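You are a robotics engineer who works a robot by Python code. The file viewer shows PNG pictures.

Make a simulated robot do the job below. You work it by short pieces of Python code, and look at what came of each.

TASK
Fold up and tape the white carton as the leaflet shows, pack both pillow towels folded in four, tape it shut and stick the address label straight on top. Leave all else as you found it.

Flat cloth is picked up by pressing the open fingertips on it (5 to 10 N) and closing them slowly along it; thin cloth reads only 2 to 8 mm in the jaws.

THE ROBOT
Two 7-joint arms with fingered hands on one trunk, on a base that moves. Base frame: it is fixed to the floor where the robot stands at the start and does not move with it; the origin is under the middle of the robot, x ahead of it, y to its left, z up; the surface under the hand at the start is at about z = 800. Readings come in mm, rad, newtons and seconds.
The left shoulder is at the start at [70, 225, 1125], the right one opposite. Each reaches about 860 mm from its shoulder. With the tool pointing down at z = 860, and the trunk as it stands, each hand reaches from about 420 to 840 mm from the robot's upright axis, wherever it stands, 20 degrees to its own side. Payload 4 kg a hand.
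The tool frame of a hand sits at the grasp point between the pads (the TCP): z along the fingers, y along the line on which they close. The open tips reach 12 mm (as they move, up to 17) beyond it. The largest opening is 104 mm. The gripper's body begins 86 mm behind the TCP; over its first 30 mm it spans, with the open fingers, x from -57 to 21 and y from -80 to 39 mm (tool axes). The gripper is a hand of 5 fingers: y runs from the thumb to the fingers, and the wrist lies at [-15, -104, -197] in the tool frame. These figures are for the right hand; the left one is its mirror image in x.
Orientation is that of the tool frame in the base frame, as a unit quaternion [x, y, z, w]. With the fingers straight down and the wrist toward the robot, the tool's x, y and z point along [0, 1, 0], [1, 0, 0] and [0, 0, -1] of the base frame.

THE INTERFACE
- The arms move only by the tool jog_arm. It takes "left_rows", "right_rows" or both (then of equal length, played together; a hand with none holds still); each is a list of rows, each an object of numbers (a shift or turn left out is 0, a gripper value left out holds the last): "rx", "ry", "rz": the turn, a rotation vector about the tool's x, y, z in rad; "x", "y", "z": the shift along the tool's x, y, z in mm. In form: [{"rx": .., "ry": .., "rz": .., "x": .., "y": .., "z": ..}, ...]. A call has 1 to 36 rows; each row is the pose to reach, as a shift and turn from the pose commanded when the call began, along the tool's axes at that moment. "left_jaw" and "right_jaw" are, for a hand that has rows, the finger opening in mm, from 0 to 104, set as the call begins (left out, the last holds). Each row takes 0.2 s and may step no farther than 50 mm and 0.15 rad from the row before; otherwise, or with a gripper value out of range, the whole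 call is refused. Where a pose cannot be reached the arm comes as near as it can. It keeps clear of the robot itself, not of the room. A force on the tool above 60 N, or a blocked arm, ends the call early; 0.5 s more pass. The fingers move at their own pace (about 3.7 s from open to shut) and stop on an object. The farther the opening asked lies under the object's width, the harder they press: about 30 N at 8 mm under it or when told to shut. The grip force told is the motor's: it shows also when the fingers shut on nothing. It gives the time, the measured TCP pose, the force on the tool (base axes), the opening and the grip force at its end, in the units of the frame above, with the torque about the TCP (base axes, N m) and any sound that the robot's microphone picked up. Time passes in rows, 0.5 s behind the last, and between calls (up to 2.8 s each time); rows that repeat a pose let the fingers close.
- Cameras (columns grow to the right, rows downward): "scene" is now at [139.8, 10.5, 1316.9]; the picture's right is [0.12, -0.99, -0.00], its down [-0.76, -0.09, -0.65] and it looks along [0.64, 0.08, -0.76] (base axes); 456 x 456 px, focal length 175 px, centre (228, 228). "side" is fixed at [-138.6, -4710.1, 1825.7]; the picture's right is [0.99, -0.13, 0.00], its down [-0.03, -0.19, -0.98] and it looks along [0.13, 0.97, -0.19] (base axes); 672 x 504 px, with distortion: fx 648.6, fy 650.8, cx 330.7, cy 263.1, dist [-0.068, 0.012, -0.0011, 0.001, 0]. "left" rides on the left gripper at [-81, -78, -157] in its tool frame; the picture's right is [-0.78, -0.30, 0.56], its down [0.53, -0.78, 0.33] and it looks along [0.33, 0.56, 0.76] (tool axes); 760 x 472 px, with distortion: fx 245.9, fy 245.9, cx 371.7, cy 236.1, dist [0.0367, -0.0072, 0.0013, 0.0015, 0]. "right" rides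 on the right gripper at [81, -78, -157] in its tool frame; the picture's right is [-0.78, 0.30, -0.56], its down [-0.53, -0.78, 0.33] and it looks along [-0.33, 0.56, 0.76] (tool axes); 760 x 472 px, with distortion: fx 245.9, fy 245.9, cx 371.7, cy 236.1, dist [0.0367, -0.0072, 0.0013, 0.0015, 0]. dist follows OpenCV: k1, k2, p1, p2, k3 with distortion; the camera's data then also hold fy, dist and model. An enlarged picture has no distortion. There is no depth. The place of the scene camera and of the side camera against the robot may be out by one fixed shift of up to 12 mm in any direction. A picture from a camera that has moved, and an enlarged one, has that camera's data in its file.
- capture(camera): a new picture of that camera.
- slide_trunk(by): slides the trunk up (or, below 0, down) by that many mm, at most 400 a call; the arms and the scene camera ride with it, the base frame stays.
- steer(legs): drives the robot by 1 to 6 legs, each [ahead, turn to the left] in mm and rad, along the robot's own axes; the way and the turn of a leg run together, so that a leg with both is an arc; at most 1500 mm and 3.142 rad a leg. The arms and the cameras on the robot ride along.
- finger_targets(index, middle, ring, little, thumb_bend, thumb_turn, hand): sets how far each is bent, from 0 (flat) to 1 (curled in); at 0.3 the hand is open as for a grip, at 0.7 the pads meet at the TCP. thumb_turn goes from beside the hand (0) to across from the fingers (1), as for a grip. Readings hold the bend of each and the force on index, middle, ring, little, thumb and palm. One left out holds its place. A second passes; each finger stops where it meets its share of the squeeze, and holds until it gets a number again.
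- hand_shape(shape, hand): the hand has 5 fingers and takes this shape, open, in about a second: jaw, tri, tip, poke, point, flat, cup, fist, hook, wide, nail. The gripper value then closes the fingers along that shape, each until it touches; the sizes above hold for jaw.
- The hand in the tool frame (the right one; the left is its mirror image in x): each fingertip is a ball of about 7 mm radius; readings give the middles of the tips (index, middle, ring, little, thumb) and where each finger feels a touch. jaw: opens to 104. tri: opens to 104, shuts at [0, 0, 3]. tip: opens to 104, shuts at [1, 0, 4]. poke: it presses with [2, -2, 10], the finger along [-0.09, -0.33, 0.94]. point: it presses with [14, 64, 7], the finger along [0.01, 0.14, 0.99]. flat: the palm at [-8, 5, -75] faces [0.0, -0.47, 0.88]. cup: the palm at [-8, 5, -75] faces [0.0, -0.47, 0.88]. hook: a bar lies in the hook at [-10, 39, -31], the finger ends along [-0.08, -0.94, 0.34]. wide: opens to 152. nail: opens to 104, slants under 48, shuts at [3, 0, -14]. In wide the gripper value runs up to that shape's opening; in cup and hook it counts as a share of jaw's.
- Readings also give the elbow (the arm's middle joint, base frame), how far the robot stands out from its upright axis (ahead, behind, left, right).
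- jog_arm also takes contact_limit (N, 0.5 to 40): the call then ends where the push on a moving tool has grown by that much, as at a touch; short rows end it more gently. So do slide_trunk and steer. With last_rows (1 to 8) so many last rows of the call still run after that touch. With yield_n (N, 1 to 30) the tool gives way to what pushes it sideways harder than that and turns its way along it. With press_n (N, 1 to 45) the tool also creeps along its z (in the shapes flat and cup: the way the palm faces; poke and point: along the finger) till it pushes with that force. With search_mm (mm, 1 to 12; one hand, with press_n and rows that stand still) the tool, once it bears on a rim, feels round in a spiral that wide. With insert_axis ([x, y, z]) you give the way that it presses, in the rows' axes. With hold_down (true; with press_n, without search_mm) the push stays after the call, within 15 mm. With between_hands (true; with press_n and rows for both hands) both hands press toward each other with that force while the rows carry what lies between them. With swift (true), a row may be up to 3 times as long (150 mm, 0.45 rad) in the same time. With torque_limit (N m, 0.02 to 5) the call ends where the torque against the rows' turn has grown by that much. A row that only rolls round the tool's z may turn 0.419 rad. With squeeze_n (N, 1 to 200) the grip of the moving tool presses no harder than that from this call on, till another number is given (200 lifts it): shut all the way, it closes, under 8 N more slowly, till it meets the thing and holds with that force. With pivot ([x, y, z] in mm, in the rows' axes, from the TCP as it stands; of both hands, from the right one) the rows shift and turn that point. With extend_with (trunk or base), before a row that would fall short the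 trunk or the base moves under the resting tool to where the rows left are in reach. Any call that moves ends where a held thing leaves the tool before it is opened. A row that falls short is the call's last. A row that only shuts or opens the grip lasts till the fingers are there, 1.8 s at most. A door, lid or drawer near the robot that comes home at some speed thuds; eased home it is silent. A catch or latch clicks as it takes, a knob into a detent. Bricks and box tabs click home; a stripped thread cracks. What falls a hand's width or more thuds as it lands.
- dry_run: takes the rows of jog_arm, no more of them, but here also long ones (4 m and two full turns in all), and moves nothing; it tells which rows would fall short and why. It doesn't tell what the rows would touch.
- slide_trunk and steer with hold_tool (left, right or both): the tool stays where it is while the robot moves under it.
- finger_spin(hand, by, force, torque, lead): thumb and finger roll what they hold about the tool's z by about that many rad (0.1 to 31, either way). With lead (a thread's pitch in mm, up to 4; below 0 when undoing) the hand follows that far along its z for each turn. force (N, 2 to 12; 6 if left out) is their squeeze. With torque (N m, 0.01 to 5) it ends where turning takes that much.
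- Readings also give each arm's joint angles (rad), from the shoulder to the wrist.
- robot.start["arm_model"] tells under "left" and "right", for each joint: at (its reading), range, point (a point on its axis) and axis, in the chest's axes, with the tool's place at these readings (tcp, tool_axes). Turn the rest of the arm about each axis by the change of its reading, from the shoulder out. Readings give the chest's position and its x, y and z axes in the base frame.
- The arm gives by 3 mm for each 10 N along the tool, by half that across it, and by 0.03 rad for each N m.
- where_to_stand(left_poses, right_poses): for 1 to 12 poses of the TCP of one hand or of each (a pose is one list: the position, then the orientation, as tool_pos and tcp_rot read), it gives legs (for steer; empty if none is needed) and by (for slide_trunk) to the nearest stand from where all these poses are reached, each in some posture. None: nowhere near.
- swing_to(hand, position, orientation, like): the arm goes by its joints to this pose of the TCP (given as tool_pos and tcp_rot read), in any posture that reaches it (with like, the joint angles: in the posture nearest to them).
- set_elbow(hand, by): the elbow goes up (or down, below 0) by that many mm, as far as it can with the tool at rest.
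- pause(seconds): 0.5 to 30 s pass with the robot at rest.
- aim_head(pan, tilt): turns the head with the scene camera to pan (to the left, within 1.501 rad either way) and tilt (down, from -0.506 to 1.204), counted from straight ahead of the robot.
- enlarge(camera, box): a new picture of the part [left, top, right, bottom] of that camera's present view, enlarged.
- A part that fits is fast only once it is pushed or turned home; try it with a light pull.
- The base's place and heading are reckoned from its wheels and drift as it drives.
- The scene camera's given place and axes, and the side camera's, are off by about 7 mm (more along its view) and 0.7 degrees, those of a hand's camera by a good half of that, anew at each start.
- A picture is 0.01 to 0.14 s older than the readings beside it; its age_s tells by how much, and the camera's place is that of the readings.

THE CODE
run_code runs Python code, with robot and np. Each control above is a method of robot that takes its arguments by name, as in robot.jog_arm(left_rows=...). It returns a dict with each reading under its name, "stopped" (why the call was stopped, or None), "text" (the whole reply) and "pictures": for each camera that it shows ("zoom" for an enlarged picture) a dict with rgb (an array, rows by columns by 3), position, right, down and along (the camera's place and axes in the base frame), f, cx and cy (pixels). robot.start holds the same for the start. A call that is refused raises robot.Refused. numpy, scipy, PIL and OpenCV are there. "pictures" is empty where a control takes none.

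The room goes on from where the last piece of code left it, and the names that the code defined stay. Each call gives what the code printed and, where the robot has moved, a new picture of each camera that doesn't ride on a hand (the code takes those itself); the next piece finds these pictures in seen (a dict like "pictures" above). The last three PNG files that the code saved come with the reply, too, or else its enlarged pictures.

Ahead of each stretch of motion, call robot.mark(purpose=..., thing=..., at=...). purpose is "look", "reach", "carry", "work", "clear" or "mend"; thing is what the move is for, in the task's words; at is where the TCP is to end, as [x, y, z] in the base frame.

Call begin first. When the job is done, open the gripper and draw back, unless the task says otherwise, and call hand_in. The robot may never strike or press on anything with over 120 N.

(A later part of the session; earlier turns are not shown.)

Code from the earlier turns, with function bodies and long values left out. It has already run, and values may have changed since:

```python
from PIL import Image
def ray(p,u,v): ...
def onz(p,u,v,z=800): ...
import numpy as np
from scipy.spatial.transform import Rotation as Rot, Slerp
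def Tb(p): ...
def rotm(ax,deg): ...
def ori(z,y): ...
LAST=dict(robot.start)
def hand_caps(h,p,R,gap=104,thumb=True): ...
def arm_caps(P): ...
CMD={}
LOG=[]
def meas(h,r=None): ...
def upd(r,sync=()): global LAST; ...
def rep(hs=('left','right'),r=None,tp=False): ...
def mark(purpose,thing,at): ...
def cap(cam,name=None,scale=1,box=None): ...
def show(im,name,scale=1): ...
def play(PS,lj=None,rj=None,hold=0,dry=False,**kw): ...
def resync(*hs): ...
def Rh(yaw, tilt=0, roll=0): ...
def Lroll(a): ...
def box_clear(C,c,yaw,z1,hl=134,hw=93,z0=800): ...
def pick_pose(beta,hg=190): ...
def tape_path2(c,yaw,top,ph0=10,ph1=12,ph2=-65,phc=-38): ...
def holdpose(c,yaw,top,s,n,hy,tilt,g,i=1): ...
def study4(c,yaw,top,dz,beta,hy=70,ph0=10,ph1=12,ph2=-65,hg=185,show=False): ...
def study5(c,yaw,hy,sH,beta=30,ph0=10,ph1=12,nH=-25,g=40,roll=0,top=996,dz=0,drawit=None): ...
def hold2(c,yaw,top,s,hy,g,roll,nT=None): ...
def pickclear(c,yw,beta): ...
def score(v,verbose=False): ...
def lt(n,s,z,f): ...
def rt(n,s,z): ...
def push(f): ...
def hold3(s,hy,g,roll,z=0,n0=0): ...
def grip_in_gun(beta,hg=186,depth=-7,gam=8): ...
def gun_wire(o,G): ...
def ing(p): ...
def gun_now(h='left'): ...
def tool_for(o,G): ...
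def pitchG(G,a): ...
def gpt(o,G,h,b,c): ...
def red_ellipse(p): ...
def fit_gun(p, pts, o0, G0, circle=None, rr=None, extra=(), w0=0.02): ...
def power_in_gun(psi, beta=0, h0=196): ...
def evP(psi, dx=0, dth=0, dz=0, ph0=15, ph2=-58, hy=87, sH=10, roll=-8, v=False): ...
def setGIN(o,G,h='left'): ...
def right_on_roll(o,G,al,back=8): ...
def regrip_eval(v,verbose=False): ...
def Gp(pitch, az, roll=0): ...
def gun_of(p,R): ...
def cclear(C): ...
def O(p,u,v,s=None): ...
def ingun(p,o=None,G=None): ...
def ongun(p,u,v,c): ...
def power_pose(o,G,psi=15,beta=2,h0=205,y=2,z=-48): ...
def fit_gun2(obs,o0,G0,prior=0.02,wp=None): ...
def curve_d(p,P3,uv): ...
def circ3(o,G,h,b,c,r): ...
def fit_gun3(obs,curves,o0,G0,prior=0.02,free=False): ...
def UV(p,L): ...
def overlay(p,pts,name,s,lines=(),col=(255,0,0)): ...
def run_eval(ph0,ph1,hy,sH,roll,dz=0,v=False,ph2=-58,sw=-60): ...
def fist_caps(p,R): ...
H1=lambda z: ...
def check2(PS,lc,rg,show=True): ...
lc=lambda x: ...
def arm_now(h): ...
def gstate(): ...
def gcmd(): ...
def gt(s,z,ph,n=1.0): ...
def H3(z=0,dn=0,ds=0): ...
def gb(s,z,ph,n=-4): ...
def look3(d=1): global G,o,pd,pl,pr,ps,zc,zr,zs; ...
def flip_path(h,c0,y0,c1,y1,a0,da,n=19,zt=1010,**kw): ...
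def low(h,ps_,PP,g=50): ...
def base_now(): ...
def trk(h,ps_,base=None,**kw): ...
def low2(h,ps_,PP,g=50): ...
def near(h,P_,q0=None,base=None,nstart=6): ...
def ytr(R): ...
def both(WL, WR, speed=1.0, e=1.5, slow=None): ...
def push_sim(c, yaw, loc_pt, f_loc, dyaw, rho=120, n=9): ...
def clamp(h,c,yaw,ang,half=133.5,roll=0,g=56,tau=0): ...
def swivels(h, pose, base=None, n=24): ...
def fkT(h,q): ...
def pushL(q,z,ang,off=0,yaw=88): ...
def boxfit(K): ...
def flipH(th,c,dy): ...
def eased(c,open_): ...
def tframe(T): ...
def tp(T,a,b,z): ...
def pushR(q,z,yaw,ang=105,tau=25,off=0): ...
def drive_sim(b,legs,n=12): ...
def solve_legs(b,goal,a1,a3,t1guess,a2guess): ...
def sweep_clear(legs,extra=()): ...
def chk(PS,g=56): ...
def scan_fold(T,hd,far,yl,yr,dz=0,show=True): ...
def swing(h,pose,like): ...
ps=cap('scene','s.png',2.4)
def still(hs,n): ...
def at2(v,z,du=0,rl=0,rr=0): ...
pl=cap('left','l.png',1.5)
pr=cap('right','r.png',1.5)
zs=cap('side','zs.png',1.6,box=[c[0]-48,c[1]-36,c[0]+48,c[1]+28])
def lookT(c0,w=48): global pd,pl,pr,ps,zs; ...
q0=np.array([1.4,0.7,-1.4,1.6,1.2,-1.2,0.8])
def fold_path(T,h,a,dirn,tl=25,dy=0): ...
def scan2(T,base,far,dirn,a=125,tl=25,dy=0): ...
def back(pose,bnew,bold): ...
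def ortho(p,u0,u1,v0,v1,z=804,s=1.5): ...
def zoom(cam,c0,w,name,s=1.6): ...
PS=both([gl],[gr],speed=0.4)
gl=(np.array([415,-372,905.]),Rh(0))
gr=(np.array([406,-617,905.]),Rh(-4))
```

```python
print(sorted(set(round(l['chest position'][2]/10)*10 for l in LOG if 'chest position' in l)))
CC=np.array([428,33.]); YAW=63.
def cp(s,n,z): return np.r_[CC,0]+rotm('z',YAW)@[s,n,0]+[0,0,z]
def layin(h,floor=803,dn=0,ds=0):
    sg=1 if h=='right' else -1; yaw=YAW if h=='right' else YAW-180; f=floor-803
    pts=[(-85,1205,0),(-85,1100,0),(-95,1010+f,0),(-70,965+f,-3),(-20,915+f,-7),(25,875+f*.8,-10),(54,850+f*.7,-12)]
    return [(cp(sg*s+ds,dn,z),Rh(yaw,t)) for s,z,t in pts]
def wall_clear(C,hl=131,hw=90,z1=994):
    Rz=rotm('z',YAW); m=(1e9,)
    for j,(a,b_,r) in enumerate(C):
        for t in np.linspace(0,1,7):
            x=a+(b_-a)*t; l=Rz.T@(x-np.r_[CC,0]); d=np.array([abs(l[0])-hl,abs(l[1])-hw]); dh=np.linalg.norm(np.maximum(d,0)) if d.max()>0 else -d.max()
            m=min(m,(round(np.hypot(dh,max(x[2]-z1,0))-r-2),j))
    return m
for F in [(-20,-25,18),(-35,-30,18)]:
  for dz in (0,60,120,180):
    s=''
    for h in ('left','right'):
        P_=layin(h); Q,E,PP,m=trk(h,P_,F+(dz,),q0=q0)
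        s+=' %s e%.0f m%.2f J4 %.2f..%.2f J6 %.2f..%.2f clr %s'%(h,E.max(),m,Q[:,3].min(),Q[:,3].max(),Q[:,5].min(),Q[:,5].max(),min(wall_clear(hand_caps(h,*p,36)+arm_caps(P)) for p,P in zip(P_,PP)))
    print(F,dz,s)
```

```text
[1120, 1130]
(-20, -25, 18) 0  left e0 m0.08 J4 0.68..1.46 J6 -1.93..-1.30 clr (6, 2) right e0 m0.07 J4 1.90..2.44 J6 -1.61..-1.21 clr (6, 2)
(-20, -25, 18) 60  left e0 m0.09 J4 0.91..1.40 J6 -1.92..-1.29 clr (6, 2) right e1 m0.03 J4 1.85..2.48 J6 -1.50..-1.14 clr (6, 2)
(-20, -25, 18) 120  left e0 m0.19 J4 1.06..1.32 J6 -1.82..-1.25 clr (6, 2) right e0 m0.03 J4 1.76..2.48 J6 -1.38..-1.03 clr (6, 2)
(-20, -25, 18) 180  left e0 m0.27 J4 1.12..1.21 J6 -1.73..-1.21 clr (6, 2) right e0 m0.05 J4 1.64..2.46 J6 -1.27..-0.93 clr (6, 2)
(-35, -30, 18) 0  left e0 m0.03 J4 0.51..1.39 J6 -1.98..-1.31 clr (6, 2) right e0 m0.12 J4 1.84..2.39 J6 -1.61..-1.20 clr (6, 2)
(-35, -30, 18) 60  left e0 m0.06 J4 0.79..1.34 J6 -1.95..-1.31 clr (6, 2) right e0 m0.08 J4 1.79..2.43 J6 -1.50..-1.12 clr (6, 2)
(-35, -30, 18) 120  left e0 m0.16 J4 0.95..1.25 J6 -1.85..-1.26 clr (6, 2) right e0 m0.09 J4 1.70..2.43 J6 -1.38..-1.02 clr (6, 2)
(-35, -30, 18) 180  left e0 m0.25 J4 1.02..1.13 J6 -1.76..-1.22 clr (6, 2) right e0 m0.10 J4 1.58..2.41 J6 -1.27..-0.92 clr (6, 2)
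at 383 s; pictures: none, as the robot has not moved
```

```python
def ytr(R):
    # decompose as Rh(yaw,tilt,roll)
    R0=ori([0,0,-1],[1,0,0]); M=R@R0.T; 
    a=Rot.from_matrix(R0.T@R).as_euler('ZXY',degrees=True); return (-a[0],-a[1],a[2])
print(np.round(ytr(Rh(50,20,-14)),1))
for i,l in enumerate(LOG):
    if 't' in l and l['t']<262 and 'left_contact_force' in l:
        s='%3d t%5.1f'%(i,l['t'])
        for h in ('left','right'):
            p,R=meas(h,l); s+=' |%4.0f %4.0f %4.0f (%4.0f %3.0f %3.0f) g%3.0f F%3.0f %3.0f %3.0f'%(*p,*ytr(R),l[h+'_finger_gap'],*Tb(l[h+'_contact_force']))
        print(s+(' STOP' if l['stopped'] else ''))
```

```text
90) g 50 F  5  -1   1
 10 t 31.3 | 444  366  892 (  -0  -0 -90) g100 F -2  -2   1 | 445   29  891 (  -0  -0  90) g 50 F  5  -1   1
 11 t 35.1 | 445  332  888 (   0  -0 -90) g 50 F -3   5   4 | 446   41  896 (  -1  -0  90) g 50 F  4  -6   1
 12 t 40.4 | 409  291  949 ( 151 -90  64) g 50 F -0   5   1 | 402   -1  948 (-176 -89 -82) g 50 F  4  -8   0
 13 t 41.4 | 408  290  942 (  16 -89 -71) g 50 F -3   4   2 | 402   -1  942 ( -17 -89  76) g 49 F  5  -8   1
 14 t 47.9 | 388  353 1034 ( -93  25   0) g 98 F -0  -1  -1 | 416  -64 1033 (  86  25   1) g 94 F  2  -2  -0
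 15 t 53.9 | 383  263  983 ( -93  25  -0) g 96 F -0  -1   4 | 423   28  982 (  87  25   0) g 99 F  1  -3   5
 16 t 57.6 | 383  263  956 ( -93  25  -0) g 96 F -2  -3   6 | 423   29  954 (  87  25   0) g101 F  2  -2   4
 17 t 66.1 | 254  220 1045 ( -90  -3  -0) g 98 F -2  -0   0 | 535   68 1064 ( 100  -3   0) g102 F -0  -0   1
 18 t 68.0 | 274  222 1047 ( -90  -3   0) g 98 F -7   2  -1 | 514   68 1067 (  99  -3   0) g103 F  6  -2   2 STOP
 19 t 71.4 | 305  184 1048 (-116  -3   0) g 98 F -8   5   1 | 455  -60 1068 (  74  -3  -0) g101 F  7  -6  -0
 20 t 75.2 | 345   83 1004 (-119  -1  -0) g 98 F -1  -2   3 | 493  -58 1066 (  88  -3   0) g103 F  0  -1   0
 21 t 81.3 | 345   83 1005 (-119  -1  -0) g 94 F -4  -2   3 | 437  -27 1051 (  88  -2   0) g104 F  4  -2   3
 22 t 85.2 | 346   83 1005 (-119  -1  -0) g 96 F -3  -2   4 | 485  -54 1073 (  88  -3   0) g104 F  0  -2  -1
 23 t 86.2 | 345   83 1004 (-119  -1  -0) g149 F -4  -3   1 | 485  -54 1073 (  88  -3   0) g104 F  1  -2  -1
 24 t 88.8 | 302  104  972 (-119   1  -0) g152 F -1  -1   8 | 455  -35 1079 ( 101  -3   0) g104 F  1  -1  -0
 25 t 90.7 | 302  104  971 (-119   0  -0) g151 F -3   2   7 | 423  -17 1073 ( 100  -3   0) g102 F  4  -6   2
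 26 t 93.9 | 301  104  970 (-119   1  -0) g152 F -1   1   4 | 394    1 1092 (  95 -21 -24) g101 F  3  -2   5
 27 t 95.9 | 303  104  968 (-119   0   8) g152 F -4  -0   5 | 383   10 1062 ( 104  -6  -3) g101 F  5  -3   4
 28 t 99.2 | 232  229 1054 (-120  -3  -0) g103 F -4  -1   1 | 410   -8 1074 ( 104  -3  -0) g102 F  1  -2   1
 29 t102.0 | 308  187 1051 (-127  -3   3) g103 F-18  14   0 | 452  -32 1067 (  97   1  -2) g 95 F 18 -15   3 STOP
 30 t104.2 | 274  180 1110 (-118  -3  -2) g103 F -2   2  -3 | 482  -48 1076 ( 106  -4   1) g 96 F -0  -2  -1
 31 t107.7 | 325   92  969 (-122   1   0) g152 F -1   1   9 | 458  -46 1101 (  98 -20 -18) g 96 F -1  -1  -0
 32 t112.2 | 324   92  969 (-122   0   0) g152 F -4  -1   8 | 403  -14 1035 ( 101  -3  -0) g101 F  4  -0   6
 33 t115.8 | 285  206 1051 (-122  -3   0) g 97 F -3  -1   0 | 390  -12 1011 ( 101  -3  -0) g101 F  2  -1   3
 34 t120.4 | 290  201 1053 (-122  -3   0) g 97 F -4   2  -3 | 390  -12 1007 ( 101  -2  -1) g101 F  3  -4  11
 35 t127.0 | 377  157 1009 (-123  -3   0) g 97 F -5   3   1 | 390  -14 1004 ( 102  -4  -0) g100 F  3  -4   5
 36 t134.5 | 409  166 1054 (-146  -3   0) g 97 F -4   2  -1 | 479  -40  991 ( 108  22  -0) g 58 F  4  -3   6
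 37 t139.7 | 451  110 1050 (-146  -3   6) g 97 F -5   3   3 | 479  -41  991 ( 108  22  -0) g 59 F  5  -5   6
 38 t145.2 | 460   81 1009 (-146  -2   0) g 97 F -2   2   5 | 479  -40  991 ( 108  22  -0) g 58 F  5  -3   7
 39 t151.7 | 461   81 1006 (-146   3   1) g 95 F -1   1   5 | 395  -94  990 ( 108  22  -0) g 60 F  4  -2   7
 40 t156.3 | 445   69 1006 (-122   3   1) g106 F -0   0   7 | 459 -114  991 ( 132  23  -0) g 58 F -1  -0  10
 41 t157.4 | 444   69 1006 (-122   3   1) g 96 F -3  -0   6 | 459 -114  992 ( 133  22  -0) g 58 F -0  -1  10
 42 t164.8 | 480  232  971 ( -88  12   0) g 98 F  0  -1  -1 | 435 -204  953 ( 132  22  -0) g 58 F  1  -1   0
 43 t168.4 | 674  193  892 (   2   0 -27) g 58 F -4  -1  -1 | 435 -204  953 ( 132  22  -0) g 58 F  2  -2  -0
 44 t169.8 | 675  165  836 (   2   0 -27) g 44 F -4  -1   1 | 435 -204  953 ( 132  22  -0) g 58 F  2  -2  -0
 45 t172.2 | 674  164  836 (   2   0 -27) g 14 F -3  -1  -0 | 434 -204  953 ( 132  22  -0) g 58 F  2  -1   0
 46 t173.9 | 677  176  910 (   2  -2 -14) g 12 F -5  -0  -4 | 435 -204  953 ( 132  22  -0) g 58 F  2  -2   0
 47 t178.6 | 656  197 1125 ( -49  -6  49) g 12 F  1  -0  -4 | 435 -204  953 ( 132  22  -0) g 58 F  2  -3  -0
 48 t183.3 | 435  -50 1283 (-120  12  55) g 12 F -2  -2  -4 | 386 -172 1229 ( 155  -0 -69) g 87 F  4  -1   1
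 49 t184.9 | 434  -50 1283 (-120  13  55) g 12 F -3  -3  -1 | 422  -98 1197 ( 157   2 -74) g 76 F  4  -2   1
 50 t186.6 | 435  -50 1283 (-120  13  55) g 12 F -2  -3  -2 | 423  -97 1197 ( 157   2 -74) g 46 F  3  -1   1
 51 t191.2 | 484  -78 1296 (-128  14  93) g 62 F -3  -3   3 | 422  -97 1197 ( 157   2 -74) g 46 F  3  -2   1
 52 t192.5 | 483  -78 1296 (-128  13  94) g 16 F -4  -4   2 | 422  -97 1197 ( 157   2 -74) g 46 F  3  -2   0
 53 t194.0 | 491  -79 1295 (-128  13  93) g 34 F -1  -1   4 | 422  -97 1197 ( 157   2 -74) g 45 F  2  -1  -1
 54 t194.9 | 492  -79 1295 (-128  13  94) g 40 F  0  -2   4 | 422  -97 1197 ( 157   2 -74) g 45 F  1  -0  -1
 55 t198.5 | 491  -79 1295 (-128  13  94) g 41 F -2  -3   3 | 393 -168 1219 ( 157   2 -74) g 77 F  3  -1   1
 56 t200.3 | 491  -79 1296 (-128  13  94) g 24 F -3  -1   3 | 393 -168 1219 ( 157   2 -74) g 77 F  3  -1   1
 57 t204.9 | 391 -214 1150 (-139  -8  89) g 24 F -4  -1  -1 | 474   20 1066 ( 146   1 -14) g 66 F  1  -2  -0
 58 t206.6 | 390 -214 1150 (-139  -8  89) g 24 F -2  -1  -2 | 474   21 1013 ( 145   1 -14) g 64 F  2  -2  10
 59 t207.9 | 390 -215 1150 (-139  -8  89) g 24 F -2  -1  -2 | 474   22 1007 ( 145   1 -14) g 68 F  1  -3  11
 60 t209.8 | 402 -195 1151 (-139  -8  89) g 24 F -4  -5  -1 | 473   22 1006 ( 145   1 -14) g 62 F -1  -4  18
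 61 t210.8 | 407 -189 1152 (-139  -7  89) g 24 F -5  -7  -3 | 473   22 1006 ( 145   1 -14) g 63 F -1  -3  18
 62 t212.8 | 411 -184 1167 (-139  -6  89) g 24 F -5  -8  -3 | 473   23 1006 ( 145   2 -14) g 63 F -0  -3  18
 63 t215.5 | 413 -177 1209 (-139  -9  88) g 24 F -7 -12   7 | 473   23 1006 ( 145   2 -15) g 63 F  0  -3  18
 64 t217.1 | 424 -155 1206 (-139 -14  87) g 23 F -4  -4   7 | 473   23 1006 ( 145   1 -14) g 63 F -0  -3  17
 65 t218.7 | 427 -154 1205 (-139 -15  86) g 23 F -4  -4  -0 | 519   -5 1038 ( 141   3 -14) g 42 F  1  -1   0 STOP
 66 t221.4 | 426 -155 1205 (-139 -14  86) g 23 F -0  -4  -2 | 452 -128  992 (  80  25  -0) g 42 F  2  -2   1
 67 t222.5 | 425 -156 1205 (-139 -15  87) g 23 F -2  -2  -1 | 453 -126  991 (  79  25  -0) g 46 F -0  -7  11
 68 t226.3 | 576   55 1215 (-137   5  89) g 23 F -5  -4  11 | 452 -124  991 (  79  26  -1) g 46 F -0  -6  14
 69 t229.0 | 675  198 1140 (-143  49 102) g 23 F -1  -3   9 | 452 -124  991 (  79  26  -1) g 44 F -1  -6  15
 70 t231.4 | 682  208 1131 (-144  45 102) g 23 F -1  -0  -0 | 453 -124  991 (  80  26  -1) g 45 F -1  -5  14
 71 t232.8 | 676  204 1140 (-143  45 102) g 23 F  3   2  -1 | 453 -123  991 (  80  26  -1) g 44 F -2  -6  14
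 72 t235.3 | 674  204 1093 (-143  45 102) g 23 F  2   3   3 | 454 -123  992 (  80  26  -1) g 44 F -2  -6  15
 73 t237.7 | 639  153 1132 (-139  25  94) g 23 F  9   9   8 | 453 -123  991 (  80  26  -1) g 44 F -2  -8  15
 74 t239.3 | 615  119 1150 (-139  13  91) g 23 F  8   7   9 | 452 -123  992 (  80  26  -1) g 44 F -3  -9  14
 75 t242.1 | 648  167 1179 (-138  20  93) g 23 F -3  -2  -2 | 454 -124  991 (  79  26  -1) g 44 F  0  -5  15
 76 t245.4 | 651  185 1101 (-142  37 100) g 23 F  6   8  10 | 454 -122  992 (  79  26  -1) g 45 F -1  -7  17
 77 t247.1 | 665  201 1160 (-141  32  99) g 23 F -3  -2  -4 | 454 -123  991 (  79  26  -1) g 45 F -0  -6  14
 78 t250.0 | 640  167 1133 (-141  33  99) g 23 F  6   7   1 | 453 -123  992 (  79  26  -1) g 44 F -0  -6  13
 79 t255.1 | 355  638  837 (  -6  13   5) g 23 F -2   1  -3 | 479 -128 1104 (  79  25  -0) g 44 F  1  -2   0
 80 t256.3 | 355  641  780 (  -5  13   2) g 23 F -2  -1  -4 | 479 -128 1104 (  79  25  -0) g 44 F  1  -1   1
 81 t258.1 | 356  640  765 (  -5  14  -0) g 23 F -3  -2  -1 | 478 -129 1104 (  79  25  -0) g 44 F  2  -1   1 STOP
 82 t259.0 | 356  639  767 (  -5  13   0) g 42 F  0  -0  -0 | 478 -130 1104 (  79  25  -0) g 44 F  2  -1   1
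at 383 s; pictures: none, as the robot has not moved
```

```python
mark('carry','pillow towels',[406,-617,1055])
c0={h:CMD[h] for h in CMD}; z0=LAST['chest position'][2]
upd(robot.slide_trunk(by=150)); dz=LAST['chest position'][2]-z0
for h in CMD: CMD[h]=(c0[h][0]+[0,0,dz],c0[h][1])
rep()
lookT([410,-500,950],w=40); show(ps['raw']['rgb'],'s.png',2.4)
```

```text
t 385.2 stopped: None chest z 1276.8 {}
  left tcp [ 416.2 -370.7 1049.9] err [ 1.2  1.3 -5.1] aerr 0.004 F [-3.6  1.4 -2.7] M [-0.25, -0.65, -0.2] gap 2.8 grip 29.7 ff [0.0, 0.0, 0.0, 0.0, 0.0, 0.0]
    q [1.19, 0.87, -1.25, 2.24, 0.78, -1.55, 1.26] elb [ 212.  -65. 1199.]
  right tcp [ 407.5 -617.6 1052.6] err [ 1.5 -0.6 -2.4] aerr 0.002 F [ 1.5 -0.6 -0.9] M [0.16, 0.32, 0.01] gap 0.0 grip 30.2 ff [0.0, 0.1, 0.0, 0.1, 0.0, 0.0]
    q [1.34, 0.63, -1.43, 2.21, 0.78, -1.7, 1.55] elb [ 280. -933. 1217.]
  >> stops so far: 1, the hardest at 68 N
at 387 s; pictures: scene, side, r.png, zs.png, s.png
```

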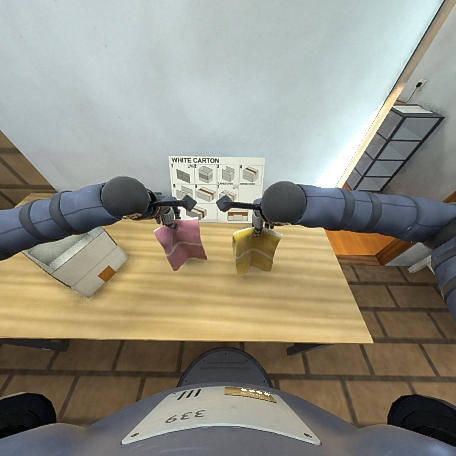

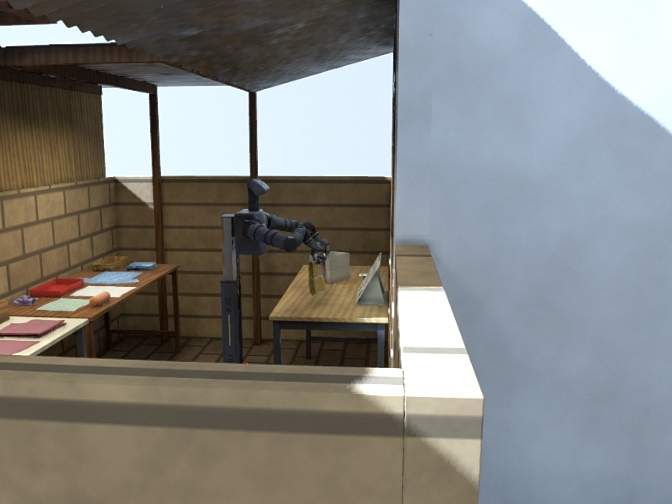

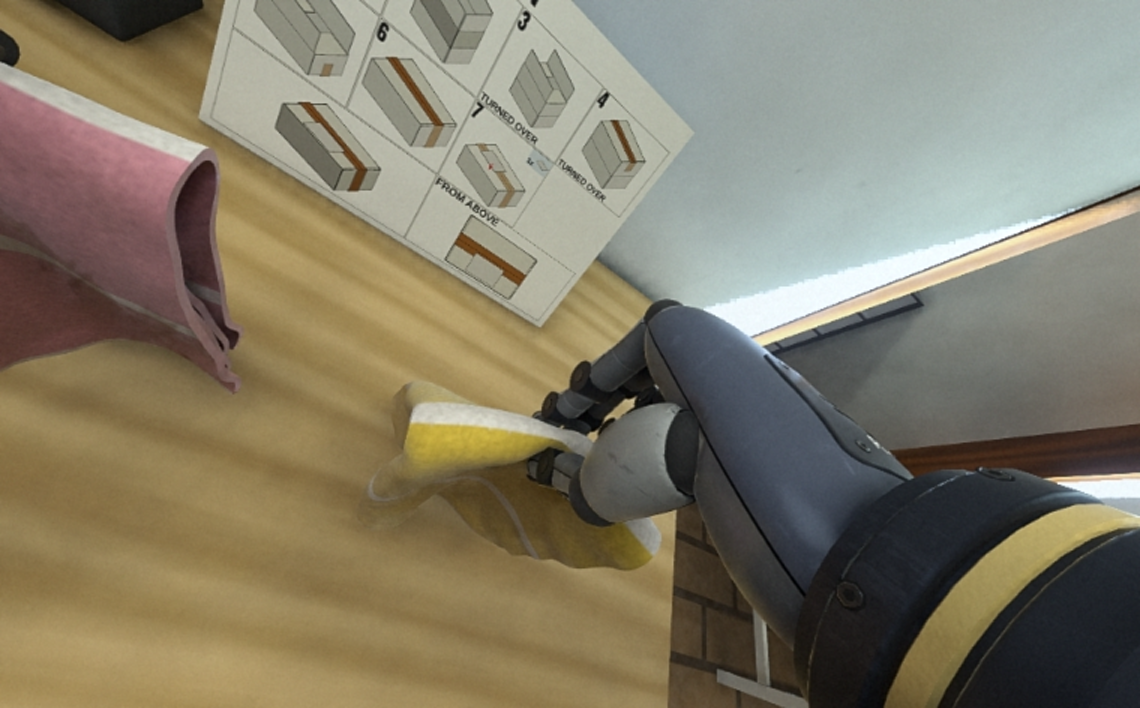

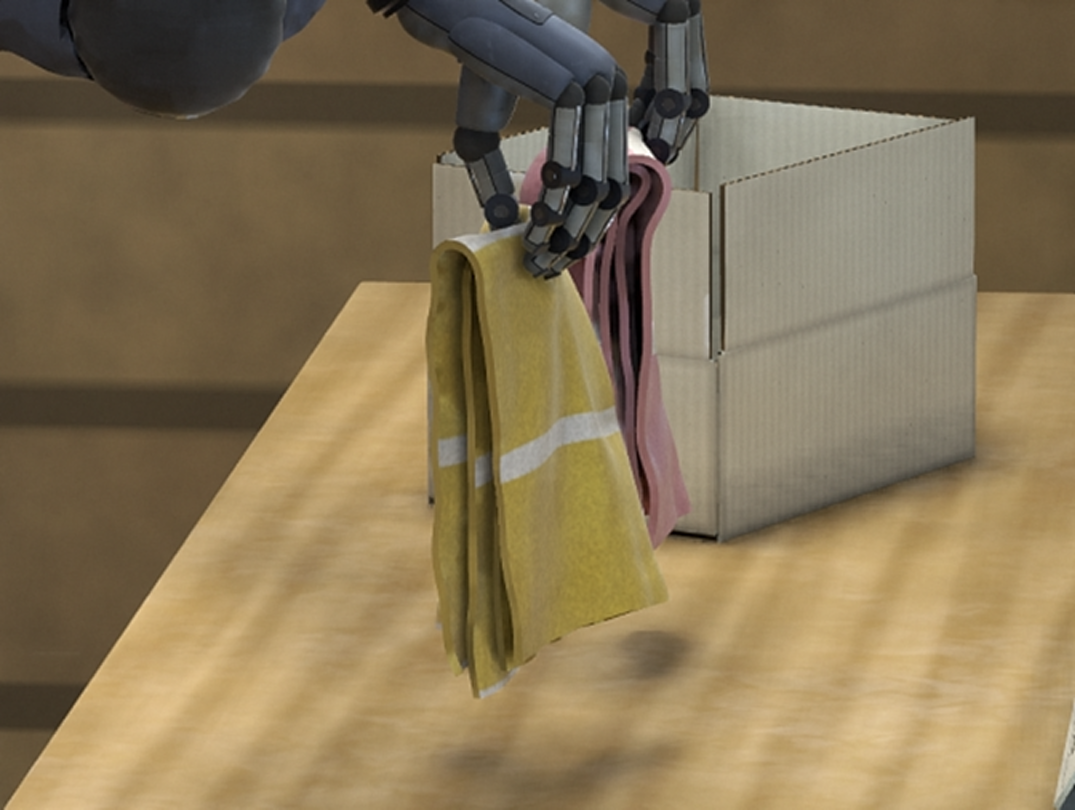

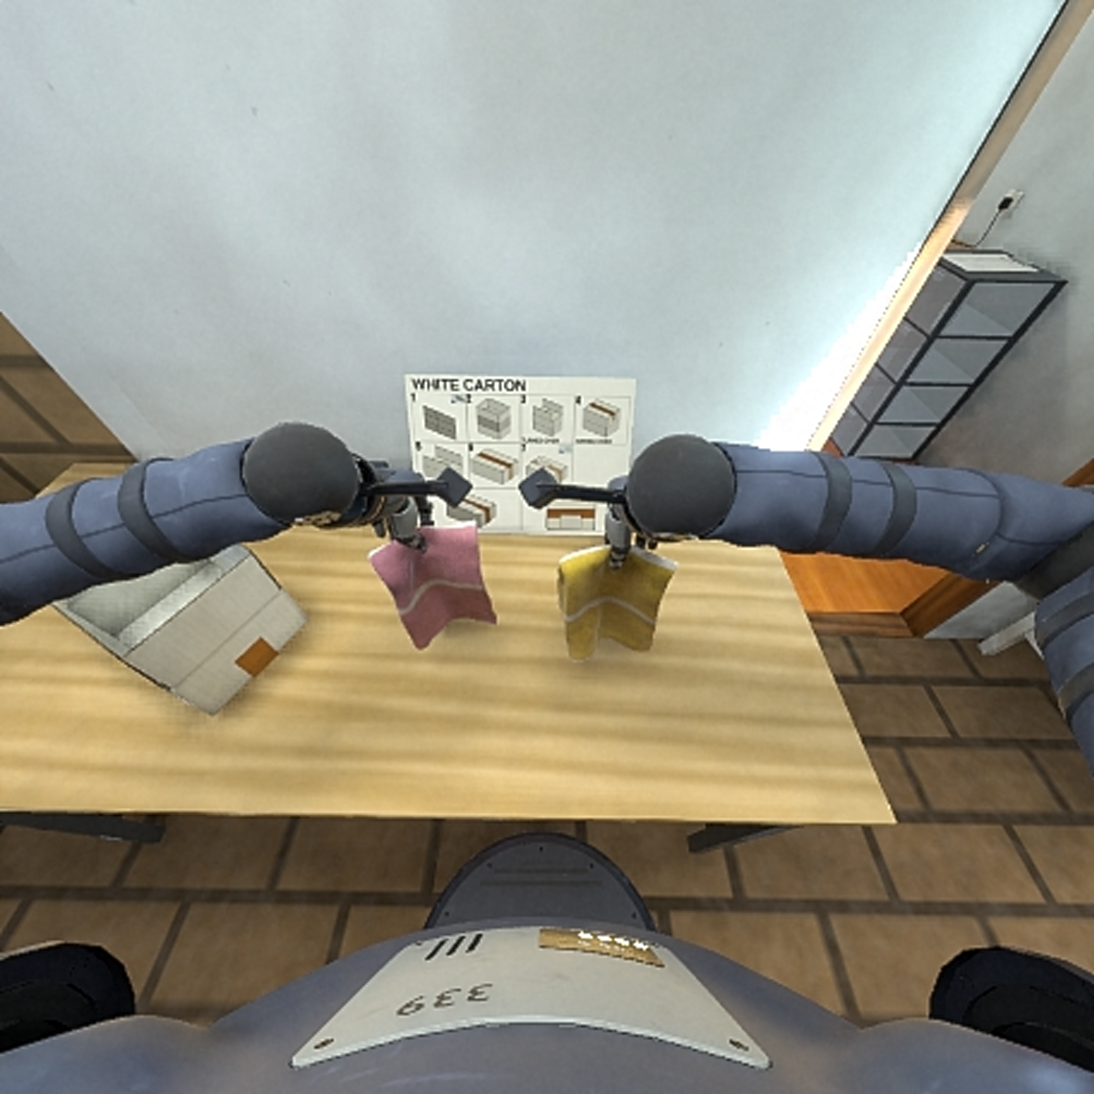

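```python
z1=zoom('scene',[410,-500,950],80,'z1.png',2.4)
def onv(o,v):
    a,d=ray(*o); return a+d*(v-a[1])/d[1]
print(onv(O(zs,475,697),-672),onv(O(zs,667,601),-560),onv(O(zs,690,512),-330),onv(O(zs,655,545),-430))
b=base_now(); F=(-38,-32,18.)
legs=solve_legs(b,np.array(F),-100,-100,1.5,-400); print(legs)
legs2=solve_legs(b,np.array(F),60,60,1.6,400); print(legs2, np.round(drive_sim(b,legs2,4)).tolist())
print(np.round(drive_sim(b,legs,4)).tolist())
print([l for l in LAST['text'].split('\n') if 'stands' in l])
```

```text
[ 394.8 -672.   850.6] [ 475.3 -560.   872.7] [ 466.1 -330.   865.6] [ 457.5 -430.   870.7]
[[-100, np.float64(1.299909278374915)], [np.float64(649.8617505024749), 0], [-100, np.float64(-0.9974997823159771)]]
[[60, np.float64(1.6528820230913204)], [np.float64(417.01650785803685), 0], [60, np.float64(-1.3504725270323825)]] [[-51.0, -530.0, 24.0], [-39.0, -521.0, 48.0], [-31.0, -508.0, 72.0], [-29.0, -494.0, 95.0], [-39.0, -390.0, 95.0], [-49.0, -286.0, 95.0], [-59.0, -182.0, 95.0], [-69.0, -78.0, 95.0], [-67.0, -64.0, 76.0], [-61.0, -50.0, 57.0], [-51.0, -39.0, 37.0], [-38.0, -32.0, 18.0]]
[[-90.0, -538.0, 19.0], [-112.0, -550.0, 38.0], [-128.0, -568.0, 57.0], [-139.0, -591.0, 75.0], [-97.0, -433.0, 75.0], [-55.0, -276.0, 75.0], [-14.0, -119.0, 75.0], [28.0, 38.0, 75.0], [19.0, 15.0, 61.0], [4.0, -6.0, 47.0], [-15.0, -21.0, 32.0], [-38.0, -32.0, 18.0]]
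['stands out: [530.0, 270.0, 540.0, 470.0]']
at 387 s; pictures: z1.png
```

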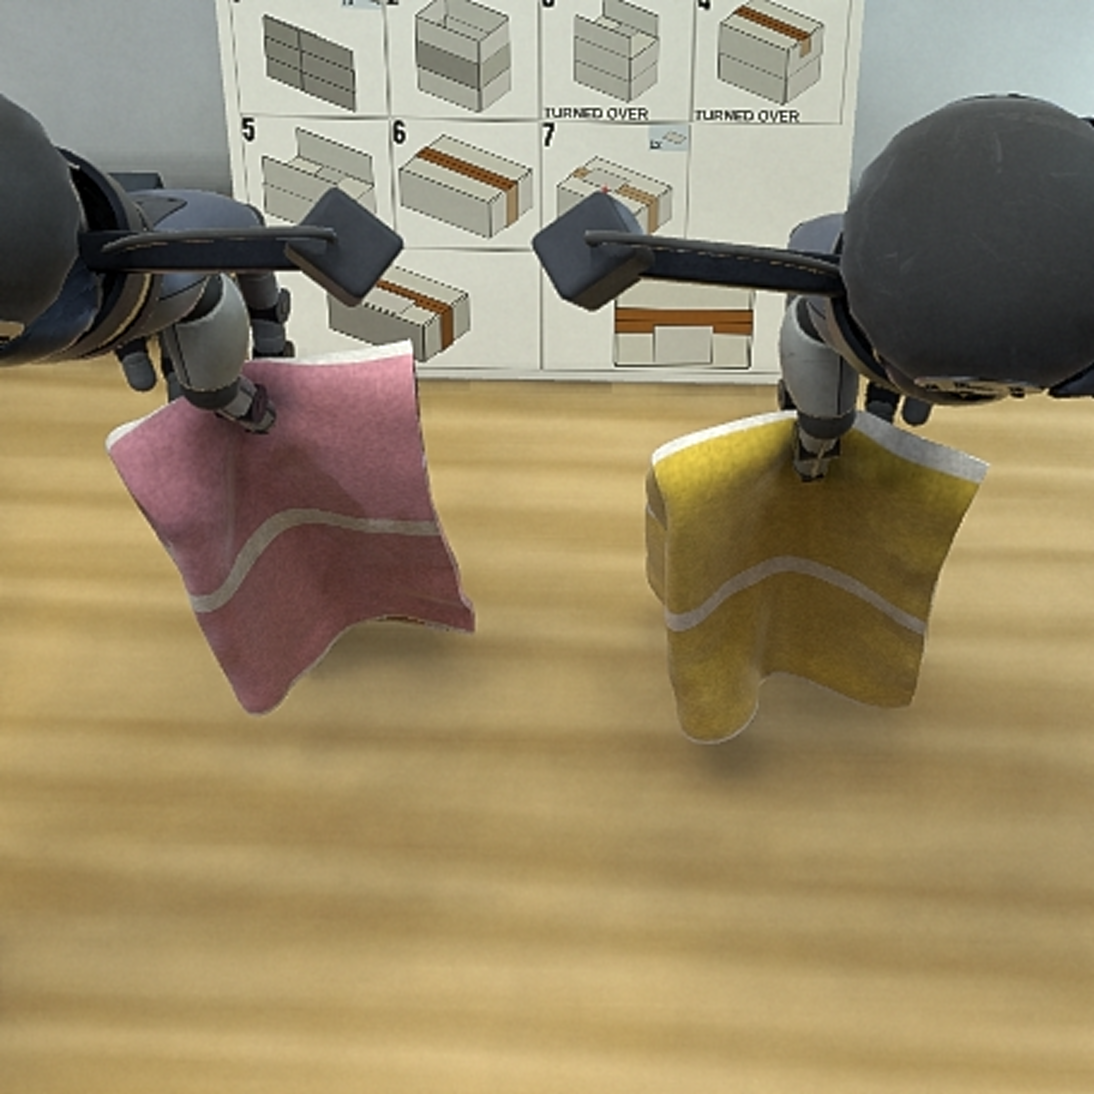

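```python
gr=back((cp(-70,0,1222),Rh(63)),F+(0,),b); gl=back((np.array([400,300,1222.]),Rh(-80)),F+(0,),b); print(gl[0],gr[0])
PS=both([gl],[gr],speed=0.8)
ok=chk(PS,0)
if ok:
    mark('carry','pillow towels',cp(-70,0,1222)); play(PS); rep()
    print(sweep_clear(legs2,extra=[(meas(h)[0]+[0,0,-60],meas(h)[0]+[0,0,-140],62) for h in CMD]))
```

```text
[ 451.9 -346.8 1222. ] [ 350.2 -660.1 1222. ]
left err 0.0 m 0.27 low (248, 0, 4) [1.59, 0.78, -1.15, 1.47, 2.08, -1.63, -0.89]
right err 0.0 m 0.19 low (248, 0, 4) [1.8, 1.02, -1.29, 2.24, 1.66, -1.29, 0.51]
gap 19
dry 18 rows: every row is in reach
t 391.6 stopped: None chest z 1276.5 {}
  left tcp [ 452.4 -345.7 1218.4] err [ 0.5  1.1 -3.6] aerr 0.006 F [-2.  -0.9 -0.8] M [0.12, -0.29, 0.07] gap 1.1 grip 30.0 ff [0.0, 0.1, 0.1, 0.0, 0.1, 0.0]
    q [1.48, 0.74, -0.99, 1.47, 1.98, -1.7, -0.86] elb [ 254.  -94. 1266.]
  right tcp [ 351.8 -660.6 1220. ] err [ 1.7 -0.5 -2. ] aerr 0.002 F [ 1.8 -1.8  0.8] M [0.29, 0.48, 0.13] gap 0.0 grip 30.4 ff [0.0, 0.1, 0.0, 0.1, 0.0, 0.0]
    q [1.58, 0.97, -1.04, 2.24, 1.6, -1.42, 0.52] elb [  211. -1017.  1289.]
  >> left joints allow a turn about the tool's z of: [1.745, -4.189]
  >> right joints allow a turn about the tool's z of: [2.967, -3.316]
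  >> stops so far: 1, the hardest at 68 N
[(121, 489, -80), (81, 457, -107), (56, 453, -135), (41, 498, -162), (45, 534, -189), (91, 560, -214), (143, 575, -269), (120, 579, -336), (104, 571, -398), (111, 553, -455), (144, 524, -505), (192, 485, -549), (193, 482, -552), (198, 479, -555), (208, 475, -558), (222, 472, -562), (239, 469, -565), (238, 465, -568), (236, 462, -571), (237, 459, -575), (239, 456, -578), (241, 452, -581), (243, 449, -584), (245, 446, -588), (240, 478, -553), (238, 505, -513), (230, 526, -467), (185, 540, -416), (141, 548, -361), (101, 549, -302), (66, 544, -242), (39, 532, -216), (27, 514, -187), (26, 490, -158), (26, 461, -127), (26, 472, -96)]
at 392 s; pictures: scene, side
```

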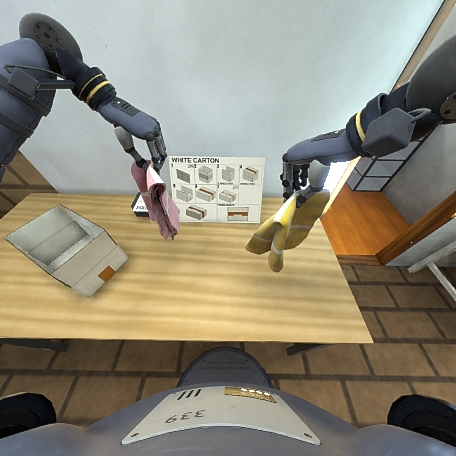

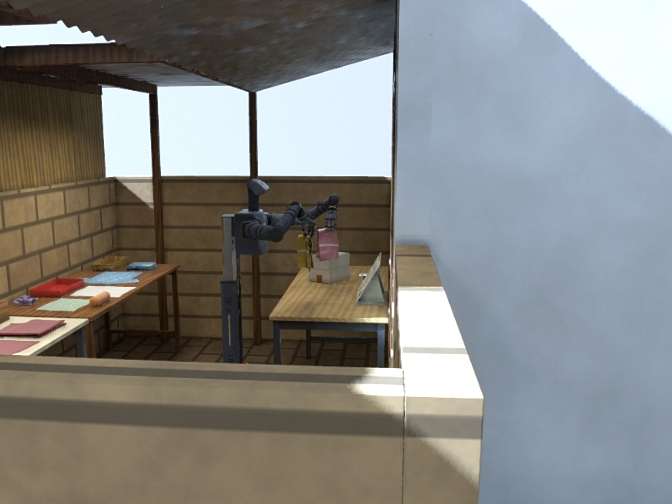

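```python
z1=zoom('scene',meas('left')[0]+[0,0,-70],70,'z1.png',2); z2=zoom('side',[400,-500,1130],30,'z2.png'); pl=cap('left','l.png',1.5)
```

```text
at 394 s; pictures: z1.png, z2.png, l.png
```

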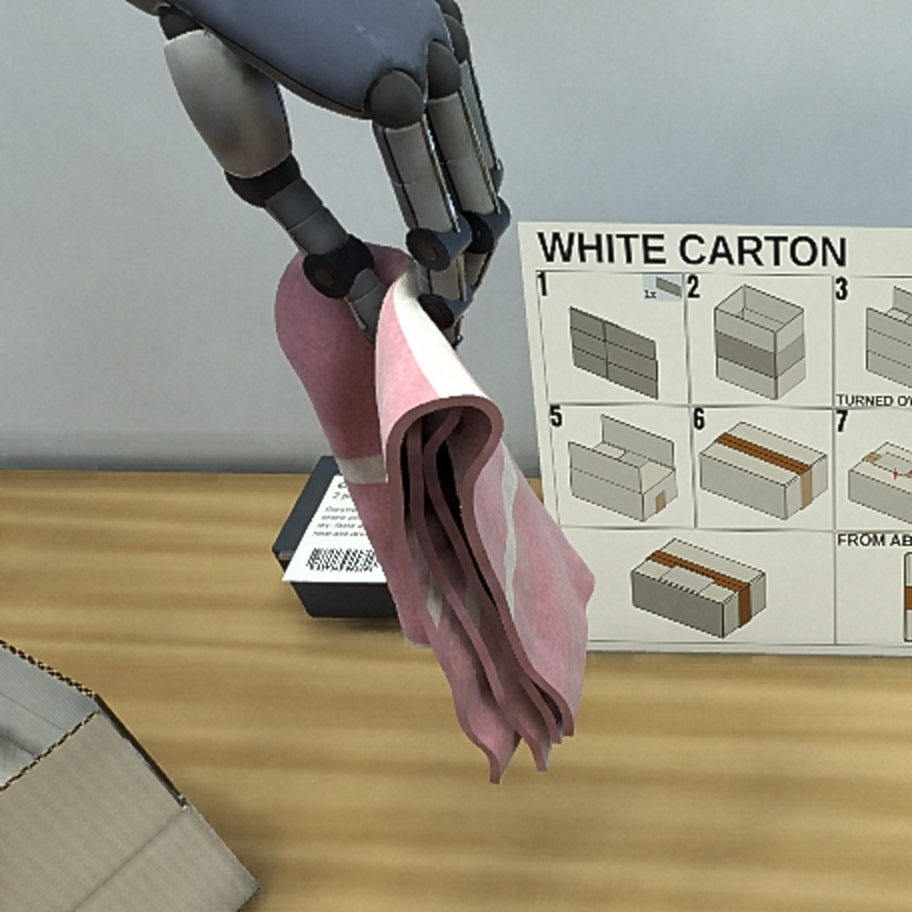

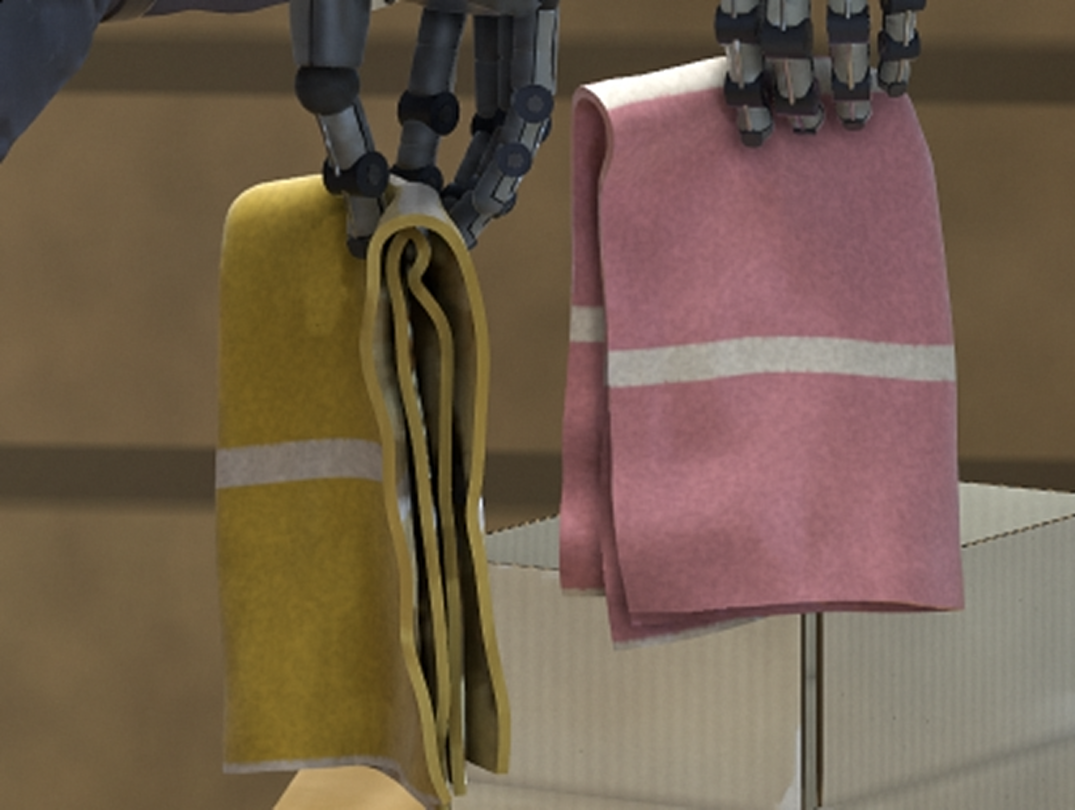

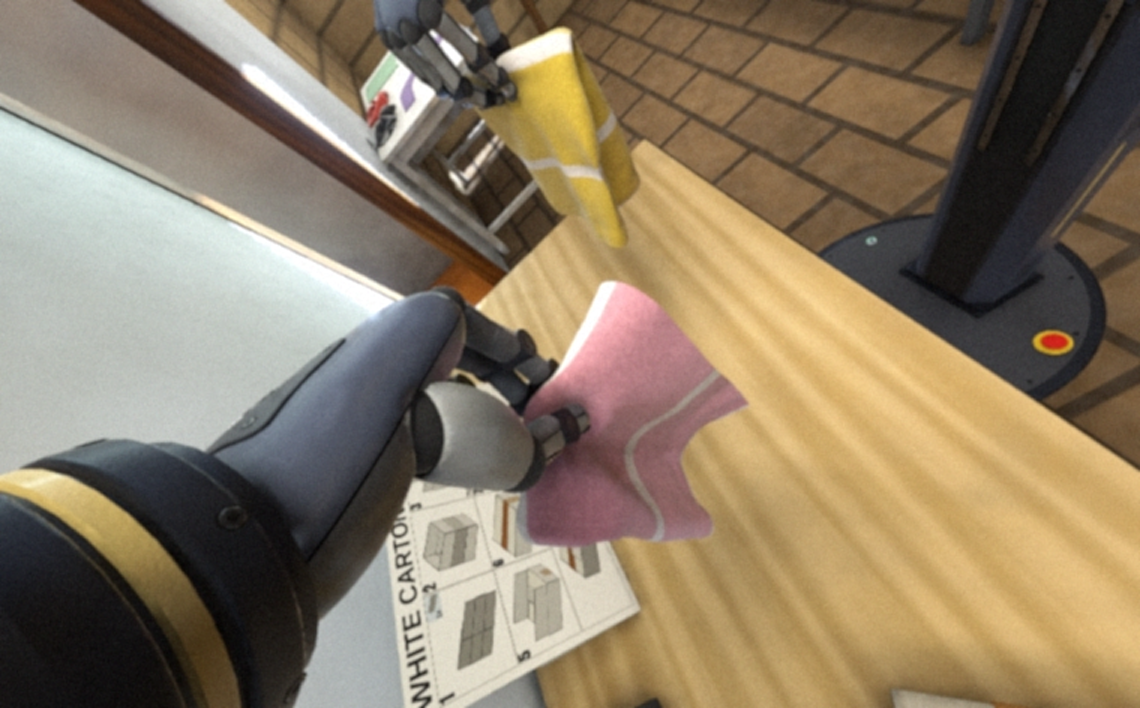

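```python
mark('carry','pillow towels',cp(-70,0,1222))
b0=base_now(); c0={h:CMD[h] for h in CMD}
upd(robot.steer(legs=[[float(a),float(t)] for a,t in legs2])); resync(); rep(); print(base_now())
lookT([428,33,1000],w=48); show(ps['raw']['rgb'],'s.png',2.4); show(pl['raw']['rgb'],'l.png',1.5);show(pr['raw']['rgb'],'r.png',1.5)
```

```text
t 404.5 stopped: None chest z 1276.5 {}
  left tcp [ 433.5  307.5 1217.6] err [0. 0. 0.] aerr 0.000 F [-2.  -1.2 -1.8] M [0.11, -0.24, 0.1] gap 0.0 grip 29.8 ff [0.0, 0.0, 0.0, 0.0, 0.1, 0.0]
    q [1.48, 0.74, -0.98, 1.46, 1.98, -1.7, -0.86] elb [ 175.  496. 1264.]
  right tcp [ 420.   -23.  1220.3] err [0. 0. 0.] aerr 0.000 F [ 0.7 -2.   0.4] M [0.35, 0.13, 0.19] gap 0.0 grip 30.2 ff [0.1, 0.0, 0.0, 0.1, 0.0, 0.0]
    q [1.58, 0.97, -1.04, 2.24, 1.6, -1.42, 0.52] elb [ 380. -404. 1288.]
  >> stops so far: 1, the hardest at 68 N
(np.float64(-15.824757357511269), np.float64(-11.644614831581716), np.float64(16.17502016814447), np.float64(151.49999999999977))
at 406 s; pictures: scene, side, s.png, l.png, r.png
```

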